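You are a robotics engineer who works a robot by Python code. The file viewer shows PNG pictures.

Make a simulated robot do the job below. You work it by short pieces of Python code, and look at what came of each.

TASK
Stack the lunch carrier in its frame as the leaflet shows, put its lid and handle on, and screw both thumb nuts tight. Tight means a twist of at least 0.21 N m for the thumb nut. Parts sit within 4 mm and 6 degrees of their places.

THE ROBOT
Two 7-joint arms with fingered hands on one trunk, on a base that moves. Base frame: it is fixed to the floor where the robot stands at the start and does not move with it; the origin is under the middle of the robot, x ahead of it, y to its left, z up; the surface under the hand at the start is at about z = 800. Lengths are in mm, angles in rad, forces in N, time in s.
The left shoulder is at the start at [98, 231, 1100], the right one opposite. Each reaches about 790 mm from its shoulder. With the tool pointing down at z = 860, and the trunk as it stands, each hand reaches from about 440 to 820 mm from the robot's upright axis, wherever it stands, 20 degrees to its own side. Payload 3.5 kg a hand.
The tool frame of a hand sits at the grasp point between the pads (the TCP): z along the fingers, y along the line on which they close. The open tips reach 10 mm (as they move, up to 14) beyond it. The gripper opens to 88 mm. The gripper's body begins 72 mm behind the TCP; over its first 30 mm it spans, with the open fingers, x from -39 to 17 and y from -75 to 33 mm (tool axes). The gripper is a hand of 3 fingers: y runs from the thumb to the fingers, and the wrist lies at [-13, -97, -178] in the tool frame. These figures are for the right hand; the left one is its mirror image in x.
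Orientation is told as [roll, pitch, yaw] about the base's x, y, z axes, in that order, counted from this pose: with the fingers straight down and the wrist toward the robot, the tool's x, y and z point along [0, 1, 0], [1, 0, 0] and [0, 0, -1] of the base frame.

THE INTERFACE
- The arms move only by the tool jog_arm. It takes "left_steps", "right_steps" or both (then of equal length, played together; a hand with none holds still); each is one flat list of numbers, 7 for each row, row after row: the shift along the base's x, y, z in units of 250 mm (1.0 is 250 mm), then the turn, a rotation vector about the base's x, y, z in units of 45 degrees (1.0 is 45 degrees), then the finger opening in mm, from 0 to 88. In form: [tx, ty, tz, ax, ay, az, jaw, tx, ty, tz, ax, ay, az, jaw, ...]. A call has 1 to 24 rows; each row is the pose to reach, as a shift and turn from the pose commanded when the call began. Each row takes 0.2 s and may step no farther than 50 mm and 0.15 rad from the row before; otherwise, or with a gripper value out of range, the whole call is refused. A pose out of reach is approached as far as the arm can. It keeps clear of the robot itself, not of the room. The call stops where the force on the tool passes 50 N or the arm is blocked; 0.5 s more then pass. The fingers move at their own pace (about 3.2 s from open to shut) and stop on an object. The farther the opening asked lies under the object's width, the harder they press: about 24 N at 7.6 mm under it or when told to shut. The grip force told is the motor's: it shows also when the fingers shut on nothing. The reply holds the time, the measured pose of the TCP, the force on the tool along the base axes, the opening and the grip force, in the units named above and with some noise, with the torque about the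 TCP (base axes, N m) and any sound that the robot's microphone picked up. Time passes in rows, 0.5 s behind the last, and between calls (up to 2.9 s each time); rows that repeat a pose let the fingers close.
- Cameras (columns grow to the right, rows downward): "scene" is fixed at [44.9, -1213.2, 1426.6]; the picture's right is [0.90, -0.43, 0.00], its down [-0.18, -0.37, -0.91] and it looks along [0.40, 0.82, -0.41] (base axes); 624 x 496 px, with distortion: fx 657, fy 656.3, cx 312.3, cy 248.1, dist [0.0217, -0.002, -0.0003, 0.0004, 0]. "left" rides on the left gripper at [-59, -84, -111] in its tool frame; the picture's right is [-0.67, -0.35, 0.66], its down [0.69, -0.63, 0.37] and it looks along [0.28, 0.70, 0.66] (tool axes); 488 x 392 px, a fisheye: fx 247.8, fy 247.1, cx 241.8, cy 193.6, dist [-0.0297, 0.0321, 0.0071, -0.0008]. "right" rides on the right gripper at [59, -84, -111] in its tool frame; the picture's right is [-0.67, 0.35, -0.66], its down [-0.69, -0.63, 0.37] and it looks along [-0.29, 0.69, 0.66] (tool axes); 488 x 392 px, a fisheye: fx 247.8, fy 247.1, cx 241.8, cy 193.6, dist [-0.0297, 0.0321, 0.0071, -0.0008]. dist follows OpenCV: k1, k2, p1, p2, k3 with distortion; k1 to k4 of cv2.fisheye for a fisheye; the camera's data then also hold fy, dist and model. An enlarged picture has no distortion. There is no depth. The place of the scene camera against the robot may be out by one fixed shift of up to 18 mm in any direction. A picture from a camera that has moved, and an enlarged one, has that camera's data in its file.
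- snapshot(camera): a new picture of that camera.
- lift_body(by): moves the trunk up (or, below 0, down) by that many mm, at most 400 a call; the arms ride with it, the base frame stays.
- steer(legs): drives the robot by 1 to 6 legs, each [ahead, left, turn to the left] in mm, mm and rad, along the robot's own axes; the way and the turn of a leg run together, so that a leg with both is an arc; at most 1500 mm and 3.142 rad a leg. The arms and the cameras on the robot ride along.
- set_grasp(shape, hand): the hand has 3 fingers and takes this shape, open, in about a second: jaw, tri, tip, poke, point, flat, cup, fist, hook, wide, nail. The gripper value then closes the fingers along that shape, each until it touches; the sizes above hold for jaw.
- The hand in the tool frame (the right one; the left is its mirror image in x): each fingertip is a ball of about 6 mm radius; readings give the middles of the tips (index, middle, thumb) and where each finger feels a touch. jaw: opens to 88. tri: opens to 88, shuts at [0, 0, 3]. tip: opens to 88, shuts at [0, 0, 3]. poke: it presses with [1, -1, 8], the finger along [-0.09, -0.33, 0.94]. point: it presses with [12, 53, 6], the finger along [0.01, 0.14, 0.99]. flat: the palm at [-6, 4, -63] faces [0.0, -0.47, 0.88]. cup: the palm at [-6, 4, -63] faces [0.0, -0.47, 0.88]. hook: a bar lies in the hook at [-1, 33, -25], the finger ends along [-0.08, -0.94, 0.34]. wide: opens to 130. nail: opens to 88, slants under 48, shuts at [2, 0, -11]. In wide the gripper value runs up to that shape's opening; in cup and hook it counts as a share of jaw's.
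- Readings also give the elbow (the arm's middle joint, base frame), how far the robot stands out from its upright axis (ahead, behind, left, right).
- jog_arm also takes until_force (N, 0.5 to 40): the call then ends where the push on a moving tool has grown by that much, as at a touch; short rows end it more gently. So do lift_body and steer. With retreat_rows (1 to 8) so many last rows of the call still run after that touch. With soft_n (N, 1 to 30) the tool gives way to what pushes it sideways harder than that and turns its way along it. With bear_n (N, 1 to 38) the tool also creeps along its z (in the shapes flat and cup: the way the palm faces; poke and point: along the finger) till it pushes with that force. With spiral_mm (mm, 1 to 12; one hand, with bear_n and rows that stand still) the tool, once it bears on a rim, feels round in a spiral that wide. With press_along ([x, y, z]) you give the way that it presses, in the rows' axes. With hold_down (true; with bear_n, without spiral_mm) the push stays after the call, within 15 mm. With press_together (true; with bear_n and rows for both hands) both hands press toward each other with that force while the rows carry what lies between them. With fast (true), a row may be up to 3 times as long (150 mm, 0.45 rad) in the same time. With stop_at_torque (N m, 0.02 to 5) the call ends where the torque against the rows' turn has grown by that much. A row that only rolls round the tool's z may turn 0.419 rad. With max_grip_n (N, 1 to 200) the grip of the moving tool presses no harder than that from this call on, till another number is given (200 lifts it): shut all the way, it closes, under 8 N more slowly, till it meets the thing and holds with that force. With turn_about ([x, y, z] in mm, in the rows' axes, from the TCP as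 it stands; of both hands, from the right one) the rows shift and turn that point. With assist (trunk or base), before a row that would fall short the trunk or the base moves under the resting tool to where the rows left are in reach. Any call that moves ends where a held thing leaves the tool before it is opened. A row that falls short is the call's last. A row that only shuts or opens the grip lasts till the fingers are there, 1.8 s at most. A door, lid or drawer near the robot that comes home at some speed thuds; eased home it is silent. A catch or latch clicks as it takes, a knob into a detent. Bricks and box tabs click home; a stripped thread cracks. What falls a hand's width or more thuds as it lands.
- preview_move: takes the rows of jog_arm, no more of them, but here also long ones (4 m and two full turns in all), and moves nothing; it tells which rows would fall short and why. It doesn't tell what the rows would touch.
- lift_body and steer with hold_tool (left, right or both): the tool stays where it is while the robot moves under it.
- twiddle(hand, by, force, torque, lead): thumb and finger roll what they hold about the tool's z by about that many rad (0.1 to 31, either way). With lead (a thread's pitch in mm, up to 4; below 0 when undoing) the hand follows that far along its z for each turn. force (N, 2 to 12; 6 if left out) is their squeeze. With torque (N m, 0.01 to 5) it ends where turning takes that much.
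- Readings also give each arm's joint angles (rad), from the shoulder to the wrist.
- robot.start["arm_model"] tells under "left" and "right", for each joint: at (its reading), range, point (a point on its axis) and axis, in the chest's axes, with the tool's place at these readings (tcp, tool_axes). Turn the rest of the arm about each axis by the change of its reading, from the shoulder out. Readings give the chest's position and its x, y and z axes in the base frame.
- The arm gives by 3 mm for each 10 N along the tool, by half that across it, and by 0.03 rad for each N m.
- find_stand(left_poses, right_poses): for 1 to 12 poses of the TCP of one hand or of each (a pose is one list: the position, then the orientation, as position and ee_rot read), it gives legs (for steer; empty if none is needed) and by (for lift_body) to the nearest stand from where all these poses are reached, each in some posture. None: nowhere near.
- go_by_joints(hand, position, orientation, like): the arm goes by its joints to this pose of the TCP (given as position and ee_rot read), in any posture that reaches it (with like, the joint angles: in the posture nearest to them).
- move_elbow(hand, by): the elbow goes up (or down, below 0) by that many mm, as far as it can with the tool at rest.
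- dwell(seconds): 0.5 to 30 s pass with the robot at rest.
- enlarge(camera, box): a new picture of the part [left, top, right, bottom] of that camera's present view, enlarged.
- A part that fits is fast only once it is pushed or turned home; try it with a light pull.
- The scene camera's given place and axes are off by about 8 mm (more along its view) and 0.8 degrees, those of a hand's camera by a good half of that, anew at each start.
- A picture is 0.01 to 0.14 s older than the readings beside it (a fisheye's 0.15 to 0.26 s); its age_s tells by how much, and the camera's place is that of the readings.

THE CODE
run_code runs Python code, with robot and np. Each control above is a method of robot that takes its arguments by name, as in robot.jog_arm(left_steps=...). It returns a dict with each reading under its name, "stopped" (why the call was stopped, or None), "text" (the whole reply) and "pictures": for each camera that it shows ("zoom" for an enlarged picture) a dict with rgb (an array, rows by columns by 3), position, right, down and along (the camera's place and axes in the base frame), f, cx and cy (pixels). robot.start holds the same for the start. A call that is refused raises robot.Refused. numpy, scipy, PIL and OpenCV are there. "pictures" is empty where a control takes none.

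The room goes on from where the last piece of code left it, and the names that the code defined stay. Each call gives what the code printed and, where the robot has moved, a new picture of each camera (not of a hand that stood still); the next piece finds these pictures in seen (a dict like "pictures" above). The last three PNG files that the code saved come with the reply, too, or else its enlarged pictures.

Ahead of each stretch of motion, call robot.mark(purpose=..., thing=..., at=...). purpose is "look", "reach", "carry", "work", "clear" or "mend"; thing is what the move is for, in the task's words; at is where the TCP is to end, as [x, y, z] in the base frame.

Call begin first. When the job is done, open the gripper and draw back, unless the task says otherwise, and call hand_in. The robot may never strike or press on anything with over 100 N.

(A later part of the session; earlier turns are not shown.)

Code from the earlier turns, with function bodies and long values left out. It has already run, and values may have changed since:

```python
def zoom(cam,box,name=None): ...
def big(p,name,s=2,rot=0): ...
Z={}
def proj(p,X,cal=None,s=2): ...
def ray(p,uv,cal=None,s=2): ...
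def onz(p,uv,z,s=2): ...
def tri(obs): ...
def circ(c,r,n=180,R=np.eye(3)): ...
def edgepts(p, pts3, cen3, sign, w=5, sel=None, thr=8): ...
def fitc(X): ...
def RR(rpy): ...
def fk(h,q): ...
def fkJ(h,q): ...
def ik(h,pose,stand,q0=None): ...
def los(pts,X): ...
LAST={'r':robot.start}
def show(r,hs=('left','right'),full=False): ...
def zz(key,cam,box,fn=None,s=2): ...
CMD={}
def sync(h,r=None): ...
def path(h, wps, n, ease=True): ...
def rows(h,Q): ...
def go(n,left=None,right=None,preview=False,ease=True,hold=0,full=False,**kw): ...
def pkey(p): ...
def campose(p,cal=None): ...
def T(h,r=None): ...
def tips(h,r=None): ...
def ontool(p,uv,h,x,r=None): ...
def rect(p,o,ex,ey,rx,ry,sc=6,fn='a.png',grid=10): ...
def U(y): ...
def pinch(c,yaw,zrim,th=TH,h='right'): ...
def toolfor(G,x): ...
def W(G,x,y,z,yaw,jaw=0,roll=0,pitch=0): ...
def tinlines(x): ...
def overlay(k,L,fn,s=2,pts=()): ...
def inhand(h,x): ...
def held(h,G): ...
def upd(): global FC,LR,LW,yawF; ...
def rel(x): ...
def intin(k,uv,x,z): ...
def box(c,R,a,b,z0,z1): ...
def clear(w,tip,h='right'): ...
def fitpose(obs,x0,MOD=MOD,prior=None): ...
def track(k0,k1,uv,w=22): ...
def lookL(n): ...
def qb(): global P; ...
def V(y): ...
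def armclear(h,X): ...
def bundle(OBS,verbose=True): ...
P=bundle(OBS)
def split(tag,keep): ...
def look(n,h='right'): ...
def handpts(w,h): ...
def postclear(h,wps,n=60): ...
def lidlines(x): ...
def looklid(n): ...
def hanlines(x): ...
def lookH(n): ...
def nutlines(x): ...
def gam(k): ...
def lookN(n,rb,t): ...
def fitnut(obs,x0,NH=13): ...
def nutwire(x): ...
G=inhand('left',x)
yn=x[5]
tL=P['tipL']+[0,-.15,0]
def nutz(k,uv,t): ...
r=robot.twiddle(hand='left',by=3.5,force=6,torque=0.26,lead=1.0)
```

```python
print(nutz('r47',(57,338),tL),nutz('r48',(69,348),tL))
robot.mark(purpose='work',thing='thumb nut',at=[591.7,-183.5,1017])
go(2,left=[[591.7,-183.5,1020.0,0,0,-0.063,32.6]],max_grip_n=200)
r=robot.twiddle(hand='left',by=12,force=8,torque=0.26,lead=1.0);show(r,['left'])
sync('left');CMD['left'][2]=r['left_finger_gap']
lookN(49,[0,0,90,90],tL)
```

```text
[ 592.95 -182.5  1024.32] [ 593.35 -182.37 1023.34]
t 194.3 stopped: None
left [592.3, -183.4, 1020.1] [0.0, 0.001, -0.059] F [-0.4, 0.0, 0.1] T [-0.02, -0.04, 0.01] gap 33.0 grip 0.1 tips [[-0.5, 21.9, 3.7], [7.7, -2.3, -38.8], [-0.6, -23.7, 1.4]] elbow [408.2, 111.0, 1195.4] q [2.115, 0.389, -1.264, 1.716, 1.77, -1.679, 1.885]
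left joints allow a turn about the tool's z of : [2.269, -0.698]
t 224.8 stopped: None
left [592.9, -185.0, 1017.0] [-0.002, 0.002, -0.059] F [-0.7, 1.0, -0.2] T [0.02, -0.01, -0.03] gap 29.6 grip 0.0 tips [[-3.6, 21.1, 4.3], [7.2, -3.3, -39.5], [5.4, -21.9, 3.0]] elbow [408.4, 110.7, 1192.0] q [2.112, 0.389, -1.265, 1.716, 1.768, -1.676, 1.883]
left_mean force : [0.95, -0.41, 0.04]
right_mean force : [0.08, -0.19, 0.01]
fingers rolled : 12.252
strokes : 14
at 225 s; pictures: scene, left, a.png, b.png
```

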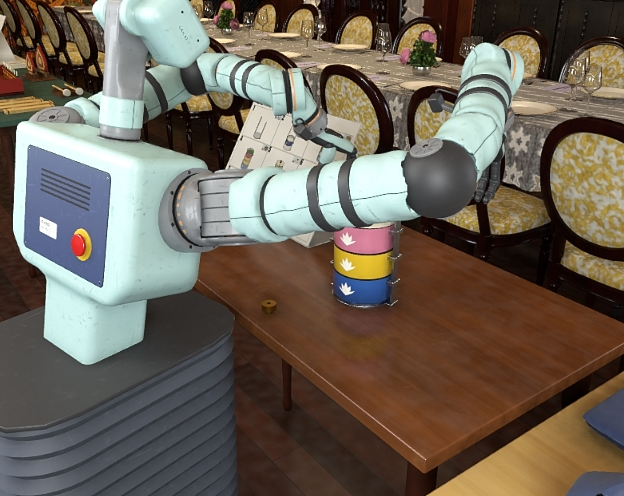

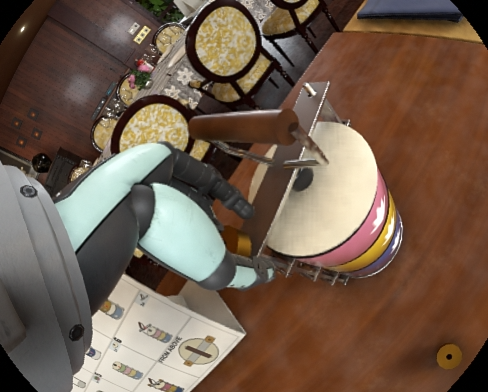

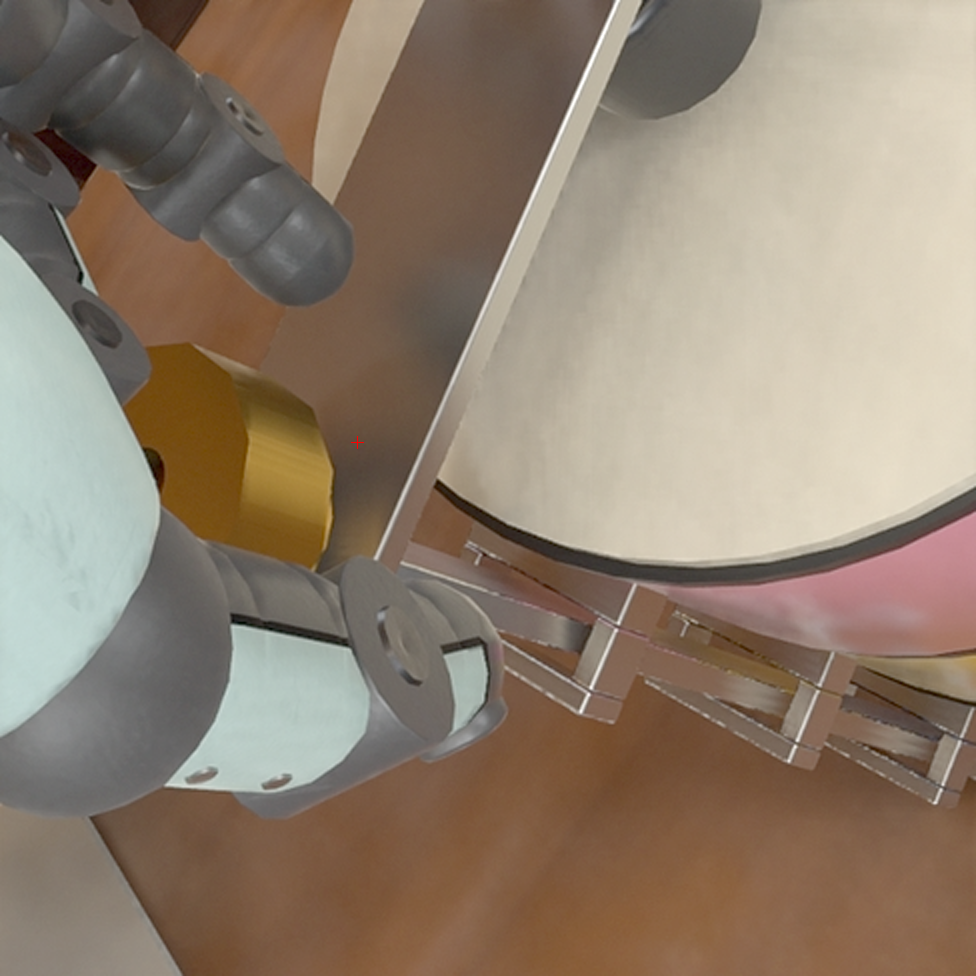

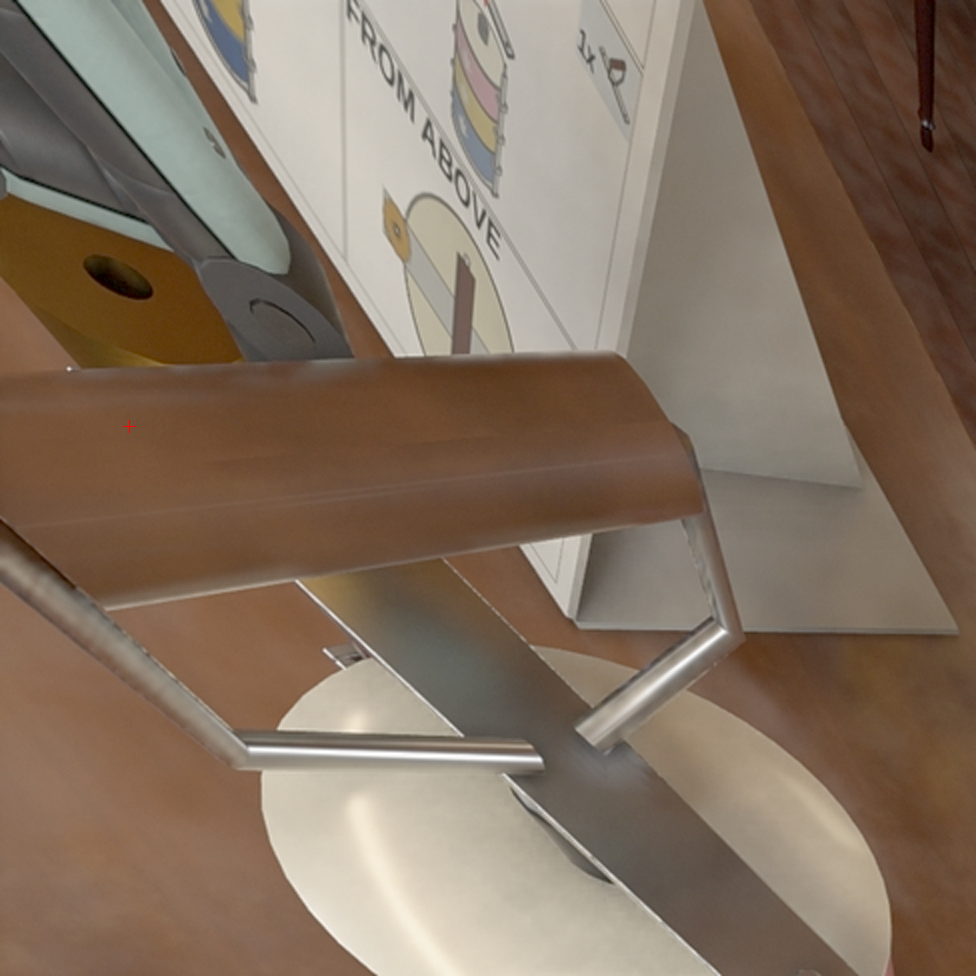

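```python
print(r['text'])
zz('l50','left',[250,55,370,175]);zz('r50','right',[0,10,130,140]);zz('s50','scene',[315,215,415,315])
for k,f in (('l50','a.png'),('r50','b.png'),('s50','c.png')):
    gam(k);overlay(k,[],f,pts=[np.array([664.6,-297.2,1014])])
```

```text
time_s: 224.8
left_position: [592.9, -185.0, 1017.0]
left_ee_rot: [-0.002, 0.002, -0.059]
left_ft_force: [-0.7, 1.0, -0.2]
left_mean force: [0.95, -0.41, 0.04]
left_ft_torque: [0.02, -0.01, -0.03]
left_finger_gap: 29.6
left_grasp_force: 0.0
left_shape: tip
left_fingertips: [[-3.6, 21.1, 4.3], [7.2, -3.3, -39.5], [5.4, -21.9, 3.0]]
left_joint angles: [2.112, 0.389, -1.265, 1.716, 1.768, -1.676, 1.883]
left_elbow: [408.4, 110.7, 1192.0]
right_position: [721.2, -420.7, 1056.7]
right_ee_rot: [-0.003, 0.364, 0.502]
right_ft_force: [-0.8, 0.8, -0.1]
right_mean force: [0.08, -0.19, 0.01]
right_ft_torque: [0.0, 0.02, -0.03]
right_finger_gap: 39.1
right_grasp_force: 0.0
right_shape: wide
right_fingertips: [[5.0, 25.5, 3.5], [-9.3, 26.0, 2.1], [1.0, -27.7, 3.3]]
right_joint angles: [1.52, 1.827, -0.962, 1.751, 2.424, -1.873, 0.878]
right_elbow: [486.0, -618.7, 1180.6]
trunk travel left (down, up): [-164.0, 290.0]
robot x, y, heading: [134.7, -210.3, 0.409]
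stands out: [517.0, 254.0, 297.0, 587.0]
chest position: [171.1, -195.1, 1082.0]
chest axes: [[0.8919, 0.3931, -0.2236], [-0.4028, 0.9153, 0.002], [0.2054, 0.0883, 0.9747]]
fingers rolled: 12.252
strokes: 14
at 225 s; pictures: a.png, b.png, c.png
```

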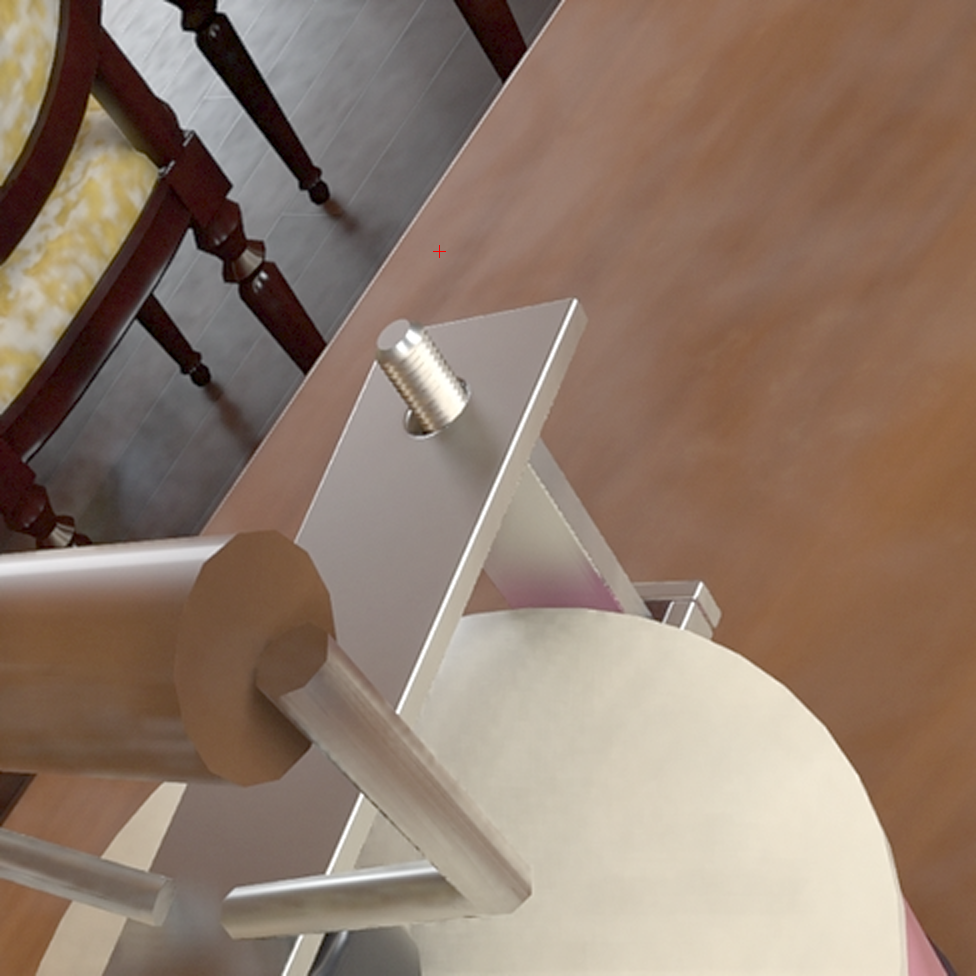

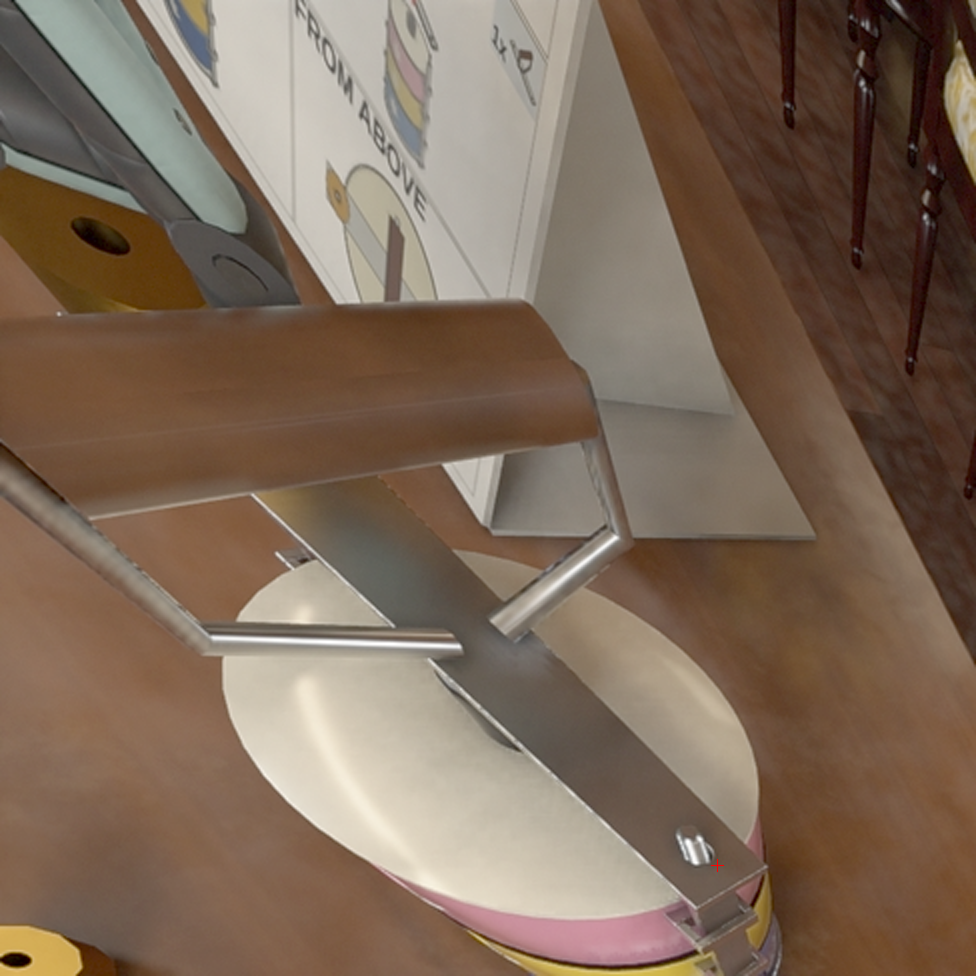

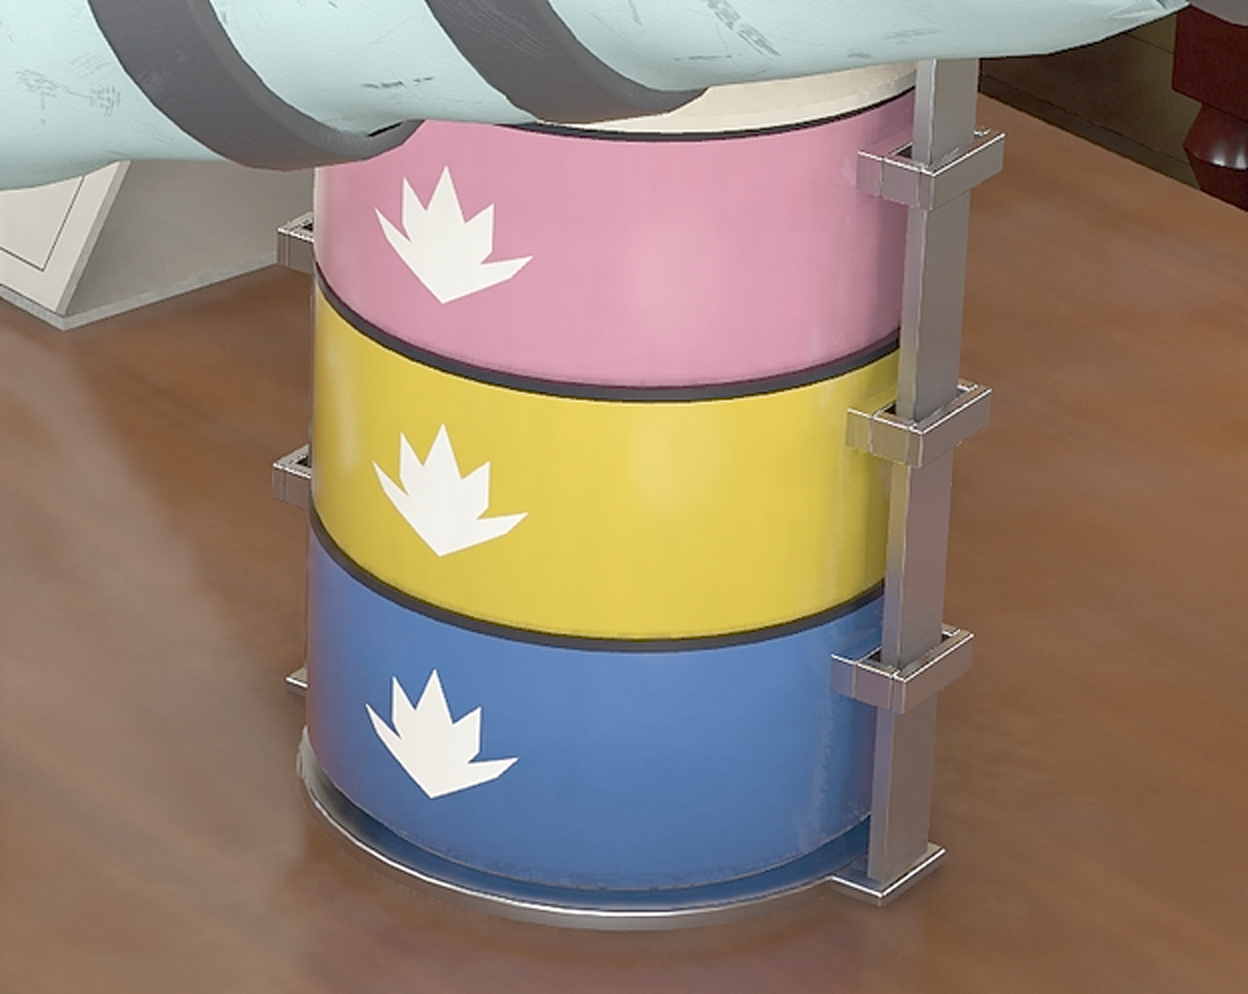

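```python
zz('r51','right',[65,75,125,135]);zz('l51','left',[170,70,350,250]);gam('r51');gam('l51')
tR=tri([('l50',(393,335)),('r50',(686,833))]);print('tR',tR,onz(Z['l50'],(393,335),1014),onz(Z['r50'],(686,833),1014))
hn=tri([('l49',(140,482)),('r49',(118,277))]);print('hole',hn,[onz(Z['r49'],(118,277),z) for z in (1021,1022,1023)],onz(Z['l49'],(140,482),1022))
print('kink near',tri([('l50',(515,890)),('r50',(205,640))]))
print('grip near end',onz(Z['l50'],(255,657),1054))
overlay('l51',[],'a.png');overlay('r51',[],'b.png')
print({k:np.round(v,1) for k,v in P.items()})
```

```text
tR [ 660.37 -287.02 1014.05] [ 660.88 -286.83 1014.  ] [ 660.15 -287.37 1014.  ]
hole [ 600.45 -164.92 1022.16] [array([ 600.03, -163.66, 1021.  ]), array([ 600.38, -164.99, 1022.  ]), array([ 600.73, -166.31, 1023.  ])] [ 600.77 -164.62 1022.  ]
kink near [ 590.43 -246.08 1018.27]
grip near end [ 593.82 -244.69 1054.  ]
{'tipL': array([ 591.9, -182.7, 1014. ]), 'tipR': array([ 664.4, -297.2, 1013.7]), 'leaf': array([806.7,  53.2, 804.4]), 'footR': array([ 654.4, -304.7,  805. ]), 'footL': array([ 584.3, -180.5,  804.9]), 'nut2': array([656.4, -78.5, 819.5]), 'nut1': array([ 434. , -215.7,  819.4]), 'H1': array([496.8,  41.7, 805.2]), 'H2': array([516.8, -92.9, 805.2]), 'c1': array([ 506.1, -107.6,  805.1]), 'c2': array([ 531.2, -103.7,  805. ]), 'c3': array([482. ,  52.3, 805.2]), 'knob': array([ 582.2, -450.3,  836.7]), 'ylug1': array([445.7, 113. , 849.2]), 'ylug2': array([470.5, 116.5, 849.2]), 'b1': array([ 741.4, -423.2,  849.1]), 'b2': array([ 725.9, -442.3,  849.2]), 'b3': array([ 857.5, -517.5,  849.2]), 'b4': array([ 841.5, -536.6,  849.2]), 'bl': array([ 753.7, -526.8,  818.9]), 'p1': array([ 807.6, -301.2,  849.2]), 'p2': array([ 832. , -304.9,  849.2]), 'footR2': array([ 674.1, -293.8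,  805. ]), 'f0': array([ 827.2, -421.7,  883.8]), 'f1': array([ 838.9, -430. ,  881.8]), 'f2': array([ 742.3, -533.4,  883.6]), 't9a': array([ 603.1, -168.9, 1028.4]), 't9b': array([ 582.2, -181.8, 1028.4]), 'y1': array([451.8, 263.9, 849.2]), 'y2': array([426.8, 260.4, 849.2]), 'tipL0': array([ 596.1, -177.6, 1013.8]), 'tipR0': array([ 662.6, -296. , 1013.9]), 't19a': array([ 674.6, -293.6, 1072.9]), 't19b': array([ 652.8, -305.6, 1072.9]), 't20a': array([ 679.6, -294.2, 1025.7]), 't20b': array([ 658.2, -307.5, 1025.6]), 'p3': array([ 855.1, -157.8,  849.2]), 'p4': array([ 830.4, -153.7,  849.2]), 't27a': array([ 595. , -181.5, 1076. ]), 't27b': array([ 576.2, -197.7, 1076.6]), 'tipL1': array([ 593.7, -181.7, 1013.9]), 'tipR1': array([ 666.7, -296.5, 1013.9]), 't28a': array([ 601.5, -167.2, 1063.3]), 't28b': array([ 579.9, -179.5, 1063.6]), 't29a': array([ 602.7, -167.9, 1021.6]), 't29b': array([ 581.2, -180.7, 1021.7]), 'tipL2': array([ 593.6, -182.6, 1013.8]), 'tipR2': array([ 666.5, -297.6, 1013.8]), 'tipL3': array([ 592.6, -182.2, 1013.8]), 'tipR3': array([ 665.2, -297.4, 1013.9]), 'pk2': array([ 577.6, -183.3,  956. ]), 'pk4': array([ 656.9, -309.8,  956.1]), 'pk3': array([ 677.9, -296.8,  956.5]), 'footLn': array([ 580.6, -185.8,  804.8]), 'h2': array([ 665.8, -296.8, 1024. ]), 'hc1': array([ 661.9, -314.6, 1023.6]), 'tipL4': array([ 592.2, -182.5, 1013.8]), 'tipR4': array([ 664.8, -297.3, 1013.9]), 'hc3': array([ 573.9, -179.2, 1002.1]), 'hc1n': array([ 661.1, -314. , 1002.4]), 'hc2': array([ 683.5, -300.3, 1002.2]), 'he1': array([ 590.8, -264. , 1053.9]), 'pk2b': array([ 577.3, -183.7,  956.6])}
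at 225 s; pictures: a.png, b.png
```

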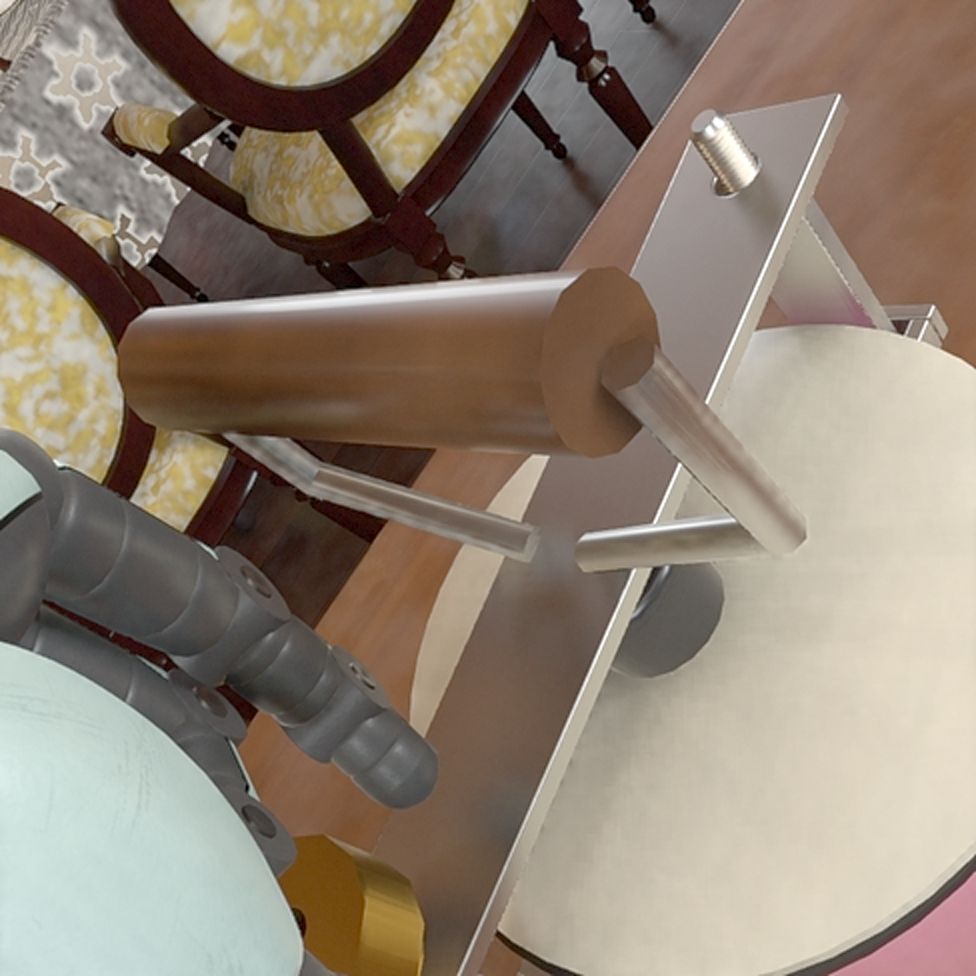

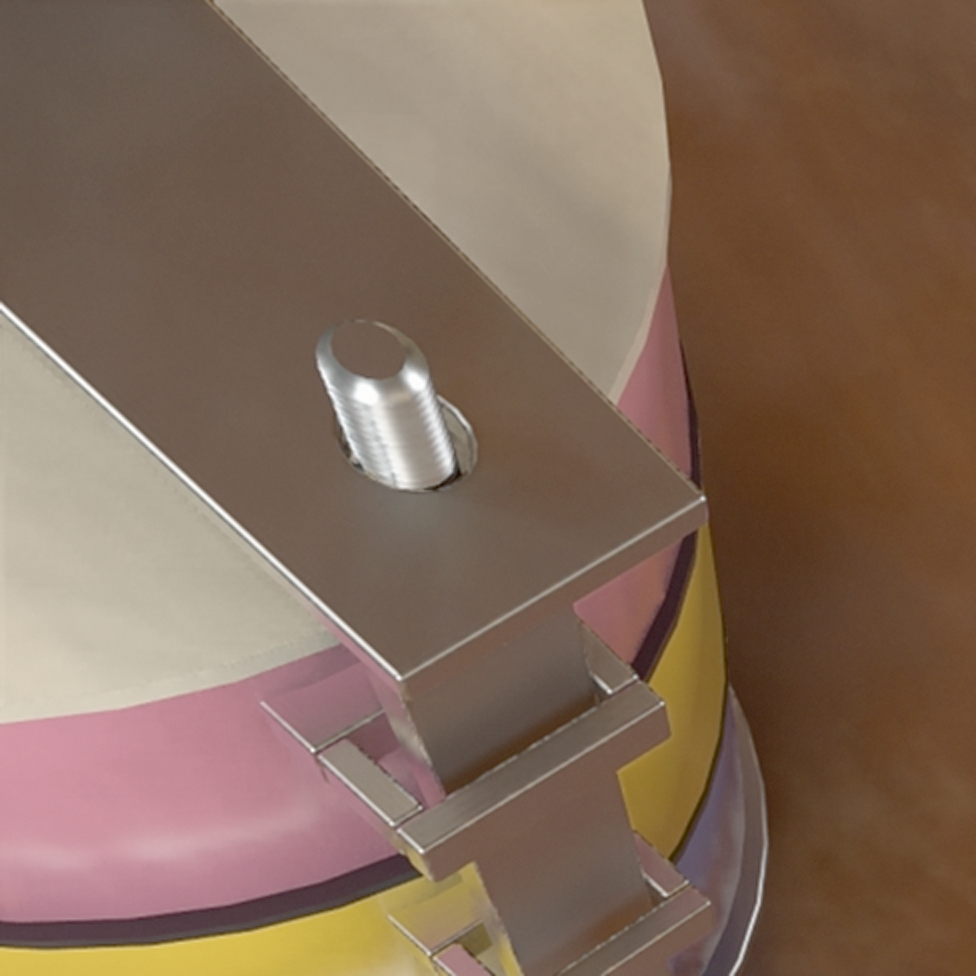

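```python
tL=np.array([600.5,-164.9,1014.]);tR=np.array([660.4,-287.0,1014.]);P['tipL']=tL;P['tipR']=tR
FC=(tL+tR)/2;d=tL-tR;yawF=np.arctan2(d[1],d[0])-np.pi/2;print(FC,yawF,U(yawF),V(yawF))
def gripl(FC,yaw,z=1054,R=9,L=41):
    a=np.linspace(0,2*np.pi,25)[:,None];c=np.r_[FC[:2],z]
    return [c+s*L*U(yaw)+R*np.cos(a)*V(yaw)+R*np.sin(a)*np.array([0,0,1]) for s in(-1,0,1)]
overlay('l51',gripl(FC,yawF),'a.png');overlay('r50',gripl(FC,yawF),'b.png')
gc=np.r_[FC[:2],1054.]
for pit in(-0.2,-0.4):
    zt=np.sin(-pit)*V(yawF)-np.cos(pit)*np.array([0,0,1.]);g=gc-1.5*zt;yw=yawF+np.pi/2
    wr=[[680,-330,1105,0,-0.05,1.35,40],[*(g-45*zt),0,pit,yw,40],[*g,0,pit,yw,40]]
    go(20,right=wr,preview=True)
for yw in(0.4,0.8,1.2,1.6):
    print(yw,robot.find_stand(right_poses=[[434,-215.7,817,0,0,yw],[434,-215.7,900,0,0,yw],[660,-287,1050,0,0,0.9],[660,-287,1017,0,0,0.9]],left_poses=[[*gc,0,-0.4,yawF-np.pi/2]])['text'])
```

```text
[ 630.45 -225.95 1014.  ] 0.45608445166616196 [0.9  0.44 0.  ] [-0.44  0.9   0.  ]
every row is in reach
right fingertips at the last pose, as now bent (base frame): [[616.0, -204.0, 1058.0], [629.0, -198.0, 1059.0], [643.0, -249.0, 1048.0]]
right hand would fall short: row 15, 16 (row 15: joint 5 at its end (1 is at the shoulder); short by 6.0 mm and 0.035 rad; another posture of the arm reaches the last pose; with assist the robot looks for a place from which the rows are in reach)
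right fingertips at the last pose, as now bent (base frame): [[617.0, -206.0, 1064.0], [630.0, -199.0, 1064.0], [642.0, -248.0, 1043.0]]
0.4 legs: [[0.0, -75.0, 0.0]]
by: 100.0
0.8 legs: [[0.0, 0.0, -0.262]]
by: 100.0
1.2 legs: [[0.0, 0.0, -0.262]]
by: 100.0
1.6 legs: [[0.0, -75.0, 0.0]]
by: 100.0
at 225 s; pictures: scene, a.png, b.png
```

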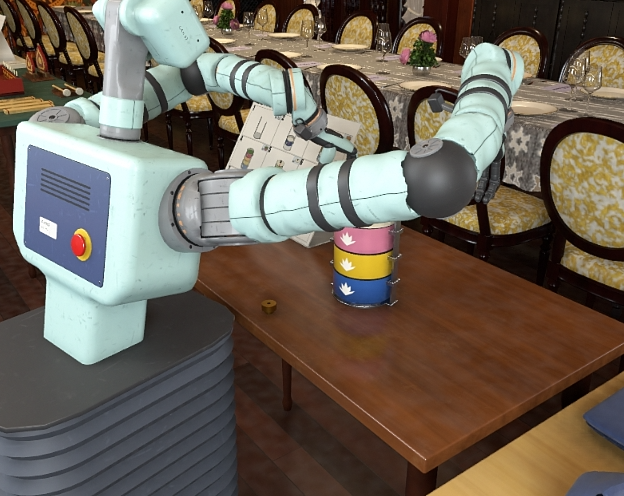

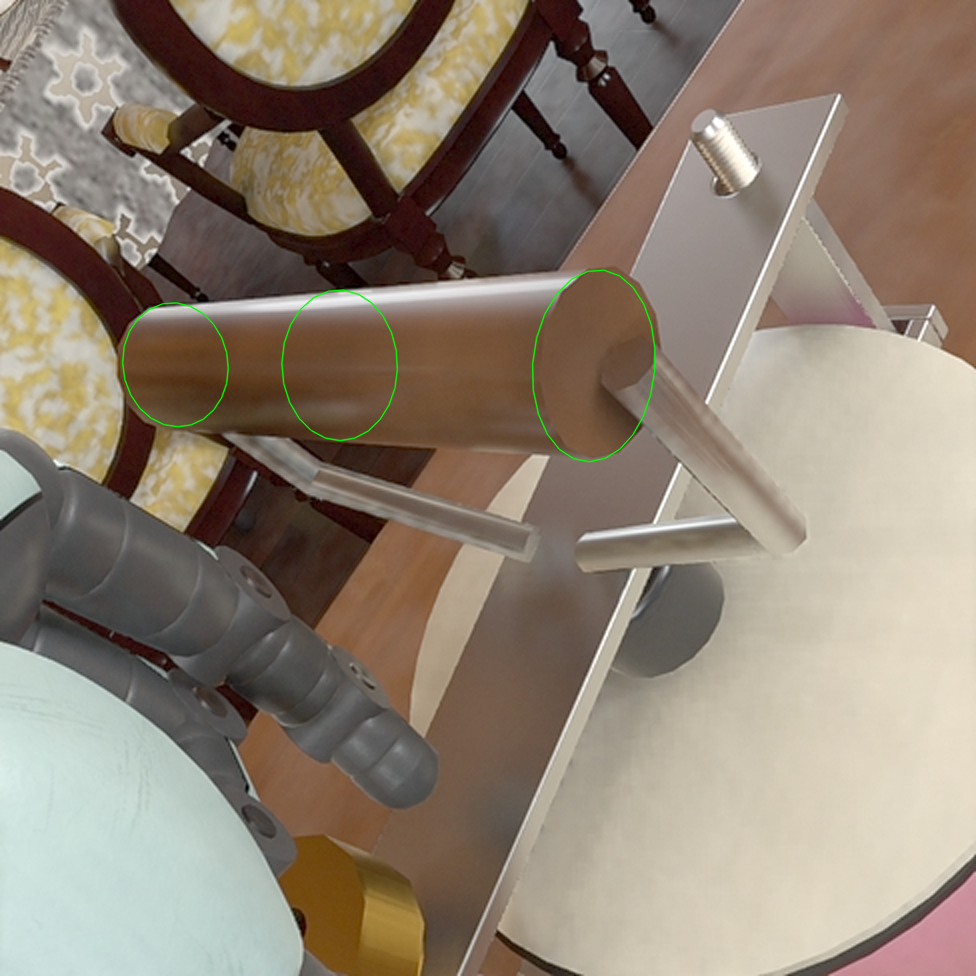

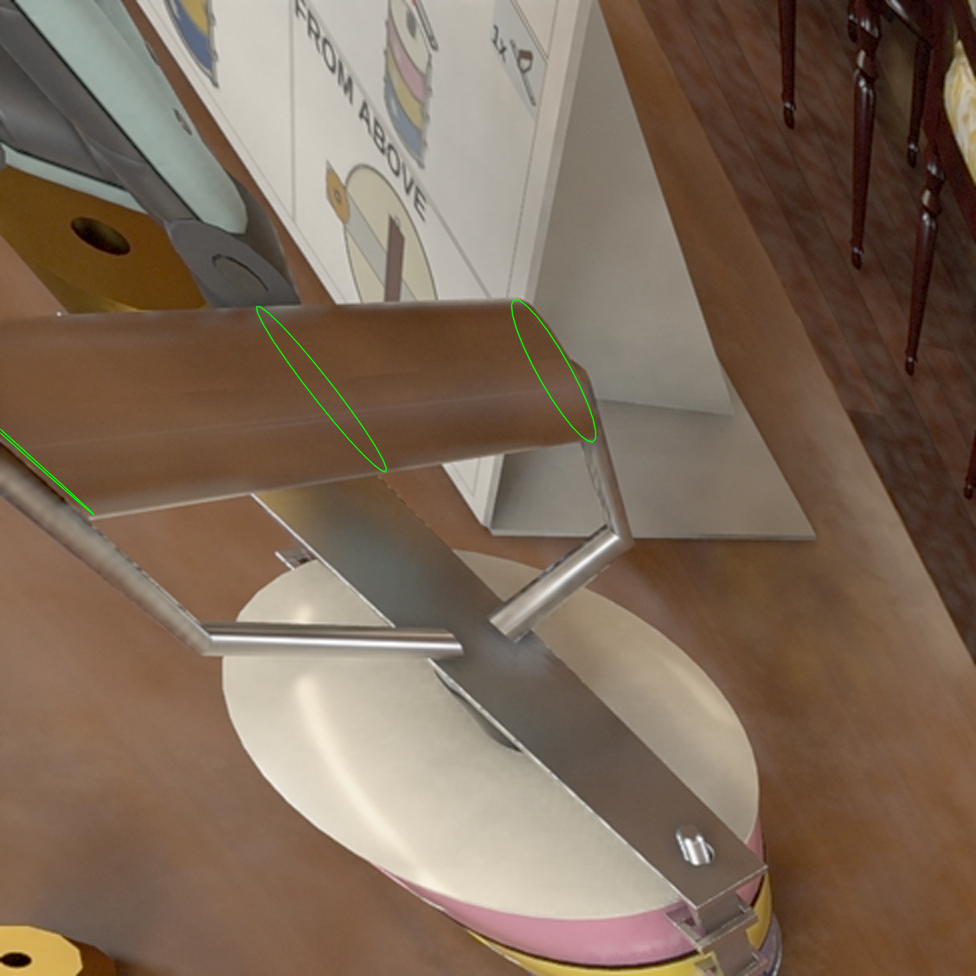

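```python
pit=-0.28;zt=np.sin(-pit)*V(yawF)-np.cos(pit)*np.array([0,0,1.]);g=gc-2*zt-2*U(yawF);yw=yawF+np.pi/2
wr=[[682,-328,1102,0,0.03,1.4,34],[*(g-38*zt),0,pit,yw,32],[*g,0,pit,yw,32]]
wl=[[597.5,-179,1018,0,0,0.03,41],[600.5,-164.9,1019,0,0,0.28,38]]
Qr=path('right',wr,18);Ql=path('left',wl,9);Ql=np.vstack([Ql]+[Ql[-1]]*9)
# clearance of right fingertips to wooden grip axis
m=[]
for w in path('right',wr,80):
    q=handpts(w,'right')[:3]-gc;m.append(np.hypot(q@V(yawF),q[:,2]).min()-15)
print('tip clearance',round(min(m),1))
pv=robot.preview_move(left_steps=rows('left',Ql),right_steps=rows('right',Qr))['text'];print(pv)
def goQ(Q,**kw):
    r=robot.jog_arm(**{h+'_steps':rows(h,q) for h,q in Q.items()},**kw);show(r,list(Q))
    for h,q in Q.items():
        CMD[h]=[q[-1,:3].copy(),q[-1,3:6].copy(),q[-1,6]]
        if r['stopped'] or 'bear_n' in kw or 'soft_n' in kw: sync(h,r)
    return r
if 'every row is in reach' in pv and min(m)>3:
    robot.mark(purpose='reach',thing='handle',at=[float(v) for v in g])
    r=goQ({'left':Ql,'right':Qr})
    print(tips('right')-gc,tips('left')-tL)
```

```text
tip clearance 7.8
every row is in reach
left fingertips at the last pose, as now bent (base frame): [[621.0, -162.0, 1015.0], [595.0, -158.0, 1059.0], [577.0, -165.0, 1016.0]]
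right fingertips at the last pose, as now bent (base frame): [[615.0, -206.0, 1061.0], [627.0, -200.0, 1061.0], [641.0, -250.0, 1046.0]]
Traceback (most recent call last):
  File "code90", line 19, in <module>
    r=goQ({'left':Ql,'right':Qr})
  File "code90", line 12, in goQ
    r=robot.jog_arm(**{h+'_steps':rows(h,q) for h,q in Q.items()},**kw);show(r,list(Q))
Refused: row 10 steps farther than a row can; nothing moved
at 225 s; pictures: scene
```

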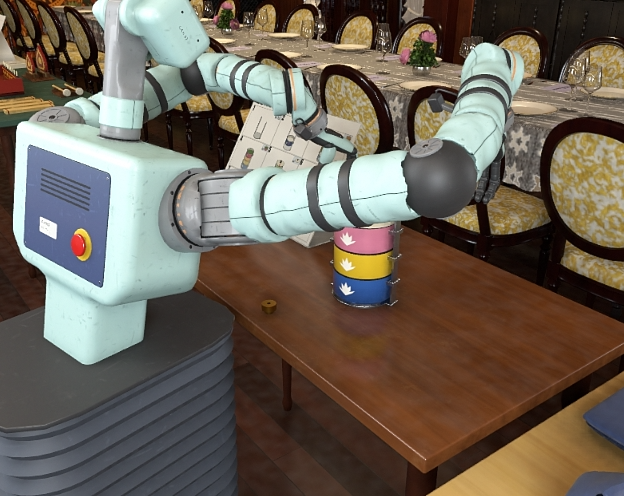

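```python
Qr=path('right',wr,22);Ql=path('left',wl,10);Ql=np.vstack([Ql]+[Ql[-1]]*12)
r=goQ({'left':Ql,'right':Qr})
print(tips('right')-gc,tips('left')-tL)
```

```text
t 229.6 stopped: None
left [599.7, -163.8, 1019.3] [0.005, -0.002, 0.282] F [0.1, 0.2, -0.9] T [0.01, -0.03, -0.01] gap 37.2 grip 0.0 tips [[0.4, 24.9, 3.8], [6.6, -2.8, -39.3], [-0.5, -25.7, 3.2]] elbow [401.5, 93.7, 1229.7] q [2.238, 0.367, -1.393, 1.655, 1.901, -1.784, 2.229]
right [631.6, -225.1, 1057.2] [-0.006, -0.288, 2.028] F [-0.1, -0.4, -0.4] T [0.0, -0.02, 0.03] gap 33.6 grip 0.1 tips [[5.0, 21.6, 3.2], [-9.3, 22.1, 2.9], [0.1, -23.6, 2.3]] elbow [578.6, -510.8, 998.2] q [0.991, 1.007, 0.016, 1.82, 2.758, -2.093, 0.112]
left joints allow a turn about the tool's z of : [2.618, -0.524]
right joints allow a turn about the tool's z of : [2.618, 0.0]
[[-12.87  18.06   6.24]
 [ -0.2   24.7    6.75]
 [ 10.77 -18.91  -5.71]] [[ 23.01   8.43   1.55]
 [ -5.35   6.45  44.63]
 [-25.34  -6.51   2.05]]
at 230 s; pictures: scene, right, left
```

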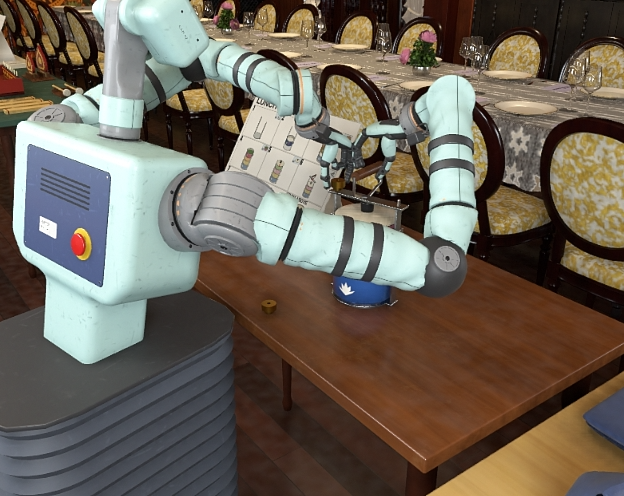

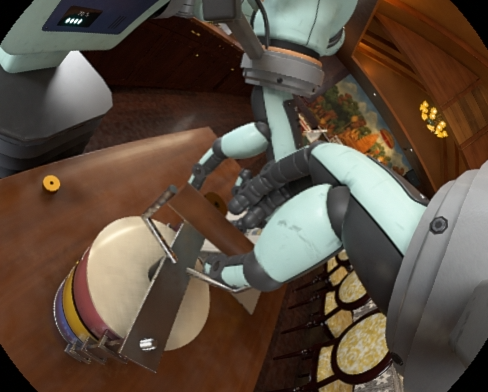

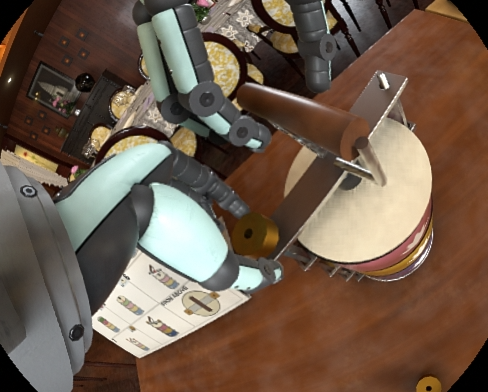

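```python
robot.mark(purpose='work',thing='handle',at=[float(v) for v in g])
r=robot.jog_arm(right_steps=[0,0,0,0,0,0,0]*2,max_grip_n=20);show(r,['right']);CMD['right'][2]=0
r=robot.jog_arm(right_steps=[0,0,0,0,0,0,0]*3,bear_n=8,press_along=[0,0,-1],hold_down=True);show(r,full=True);sync('right')
zz('s52','scene',[315,150,405,240],'a.png');zz('l52','left',[205,175,335,305]);gam('l52');overlay('l52',[],'b.png',pts=[np.r_[tL[:2],1022.1]])
```

```text
t 231.6 stopped: None
right [631.5, -225.0, 1057.6] [-0.006, -0.286, 2.03] F [-0.3, 0.5, 0.9] T [0.0, 0.0, 0.05] gap 12.4 grip 20.1 tips [[2.7, 10.5, 3.5], [-9.5, 11.3, 2.8], [-1.5, -14.0, 1.7]] elbow [578.7, -508.9, 1000.2] q [0.993, 1.007, 0.016, 1.819, 2.759, -2.094, 0.112]
left_mean force : [0.12, -0.03, -0.1]
right_mean force : [0.0, 0.36, 0.3]
right_touch : [[3.2, 8.5, 2.9], [-9.7, 7.5, 2.6], [-1.2, -10.0, 1.2]]
right joints allow a turn about the tool's z of : [2.618, 0.0]
time_s: 232.4
left_position: [599.4, -163.8, 1019.3]
left_ee_rot: [0.005, -0.002, 0.282]
left_ft_force: [-0.5, -0.1, 0.2]
left_mean force: [0.29, 0.23, 0.25]
left_ft_torque: [-0.02, -0.01, -0.01]
left_finger_gap: 37.2
left_grasp_force: 0.1
left_shape: tip
left_fingertips: [[0.4, 24.9, 3.8], [6.6, -2.8, -39.3], [-0.5, -25.7, 3.2]]
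left_joint angles: [2.236, 0.367, -1.393, 1.653, 1.901, -1.784, 2.227]
left_elbow: [401.5, 93.7, 1229.7]
right_position: [630.2, -226.8, 1056.1]
right_ee_rot: [-0.006, -0.286, 2.029]
right_ft_force: [0.8, 1.4, 6.6]
right_mean force: [0.41, -0.61, 4.85]
right_still pressing with: 8
right_ft_torque: [0.02, -0.01, 0.01]
right_finger_gap: 12.9
right_grasp_force: 19.5
right_shape: wide
right_fingertips: [[2.7, 10.5, 3.5], [-9.5, 11.3, 2.8], [-1.1, -13.0, 2.9]]
right_touch: [[2.7, 7.9, 4.0], [-9.3, 7.9, 3.3], [-1.3, -9.6, 2.1]]
right_joint angles: [0.988, 1.005, 0.017, 1.822, 2.756, -2.091, 0.108]
right_elbow: [582.0, -511.3, 996.4]
right joints allow a turn about the tool's z of: [2.618, 0.0]
trunk travel left (down, up): [-164.0, 290.0]
robot x, y, heading: [134.8, -210.4, 0.409]
stands out: [520.0, 254.0, 299.0, 533.0]
chest position: [171.4, -195.7, 1084.8]
chest axes: [[0.8923, 0.3931, -0.222], [-0.4028, 0.9153, 0.0015], [0.2038, 0.0881, 0.975]]
at 232 s; pictures: scene, right, a.png, b.png
```

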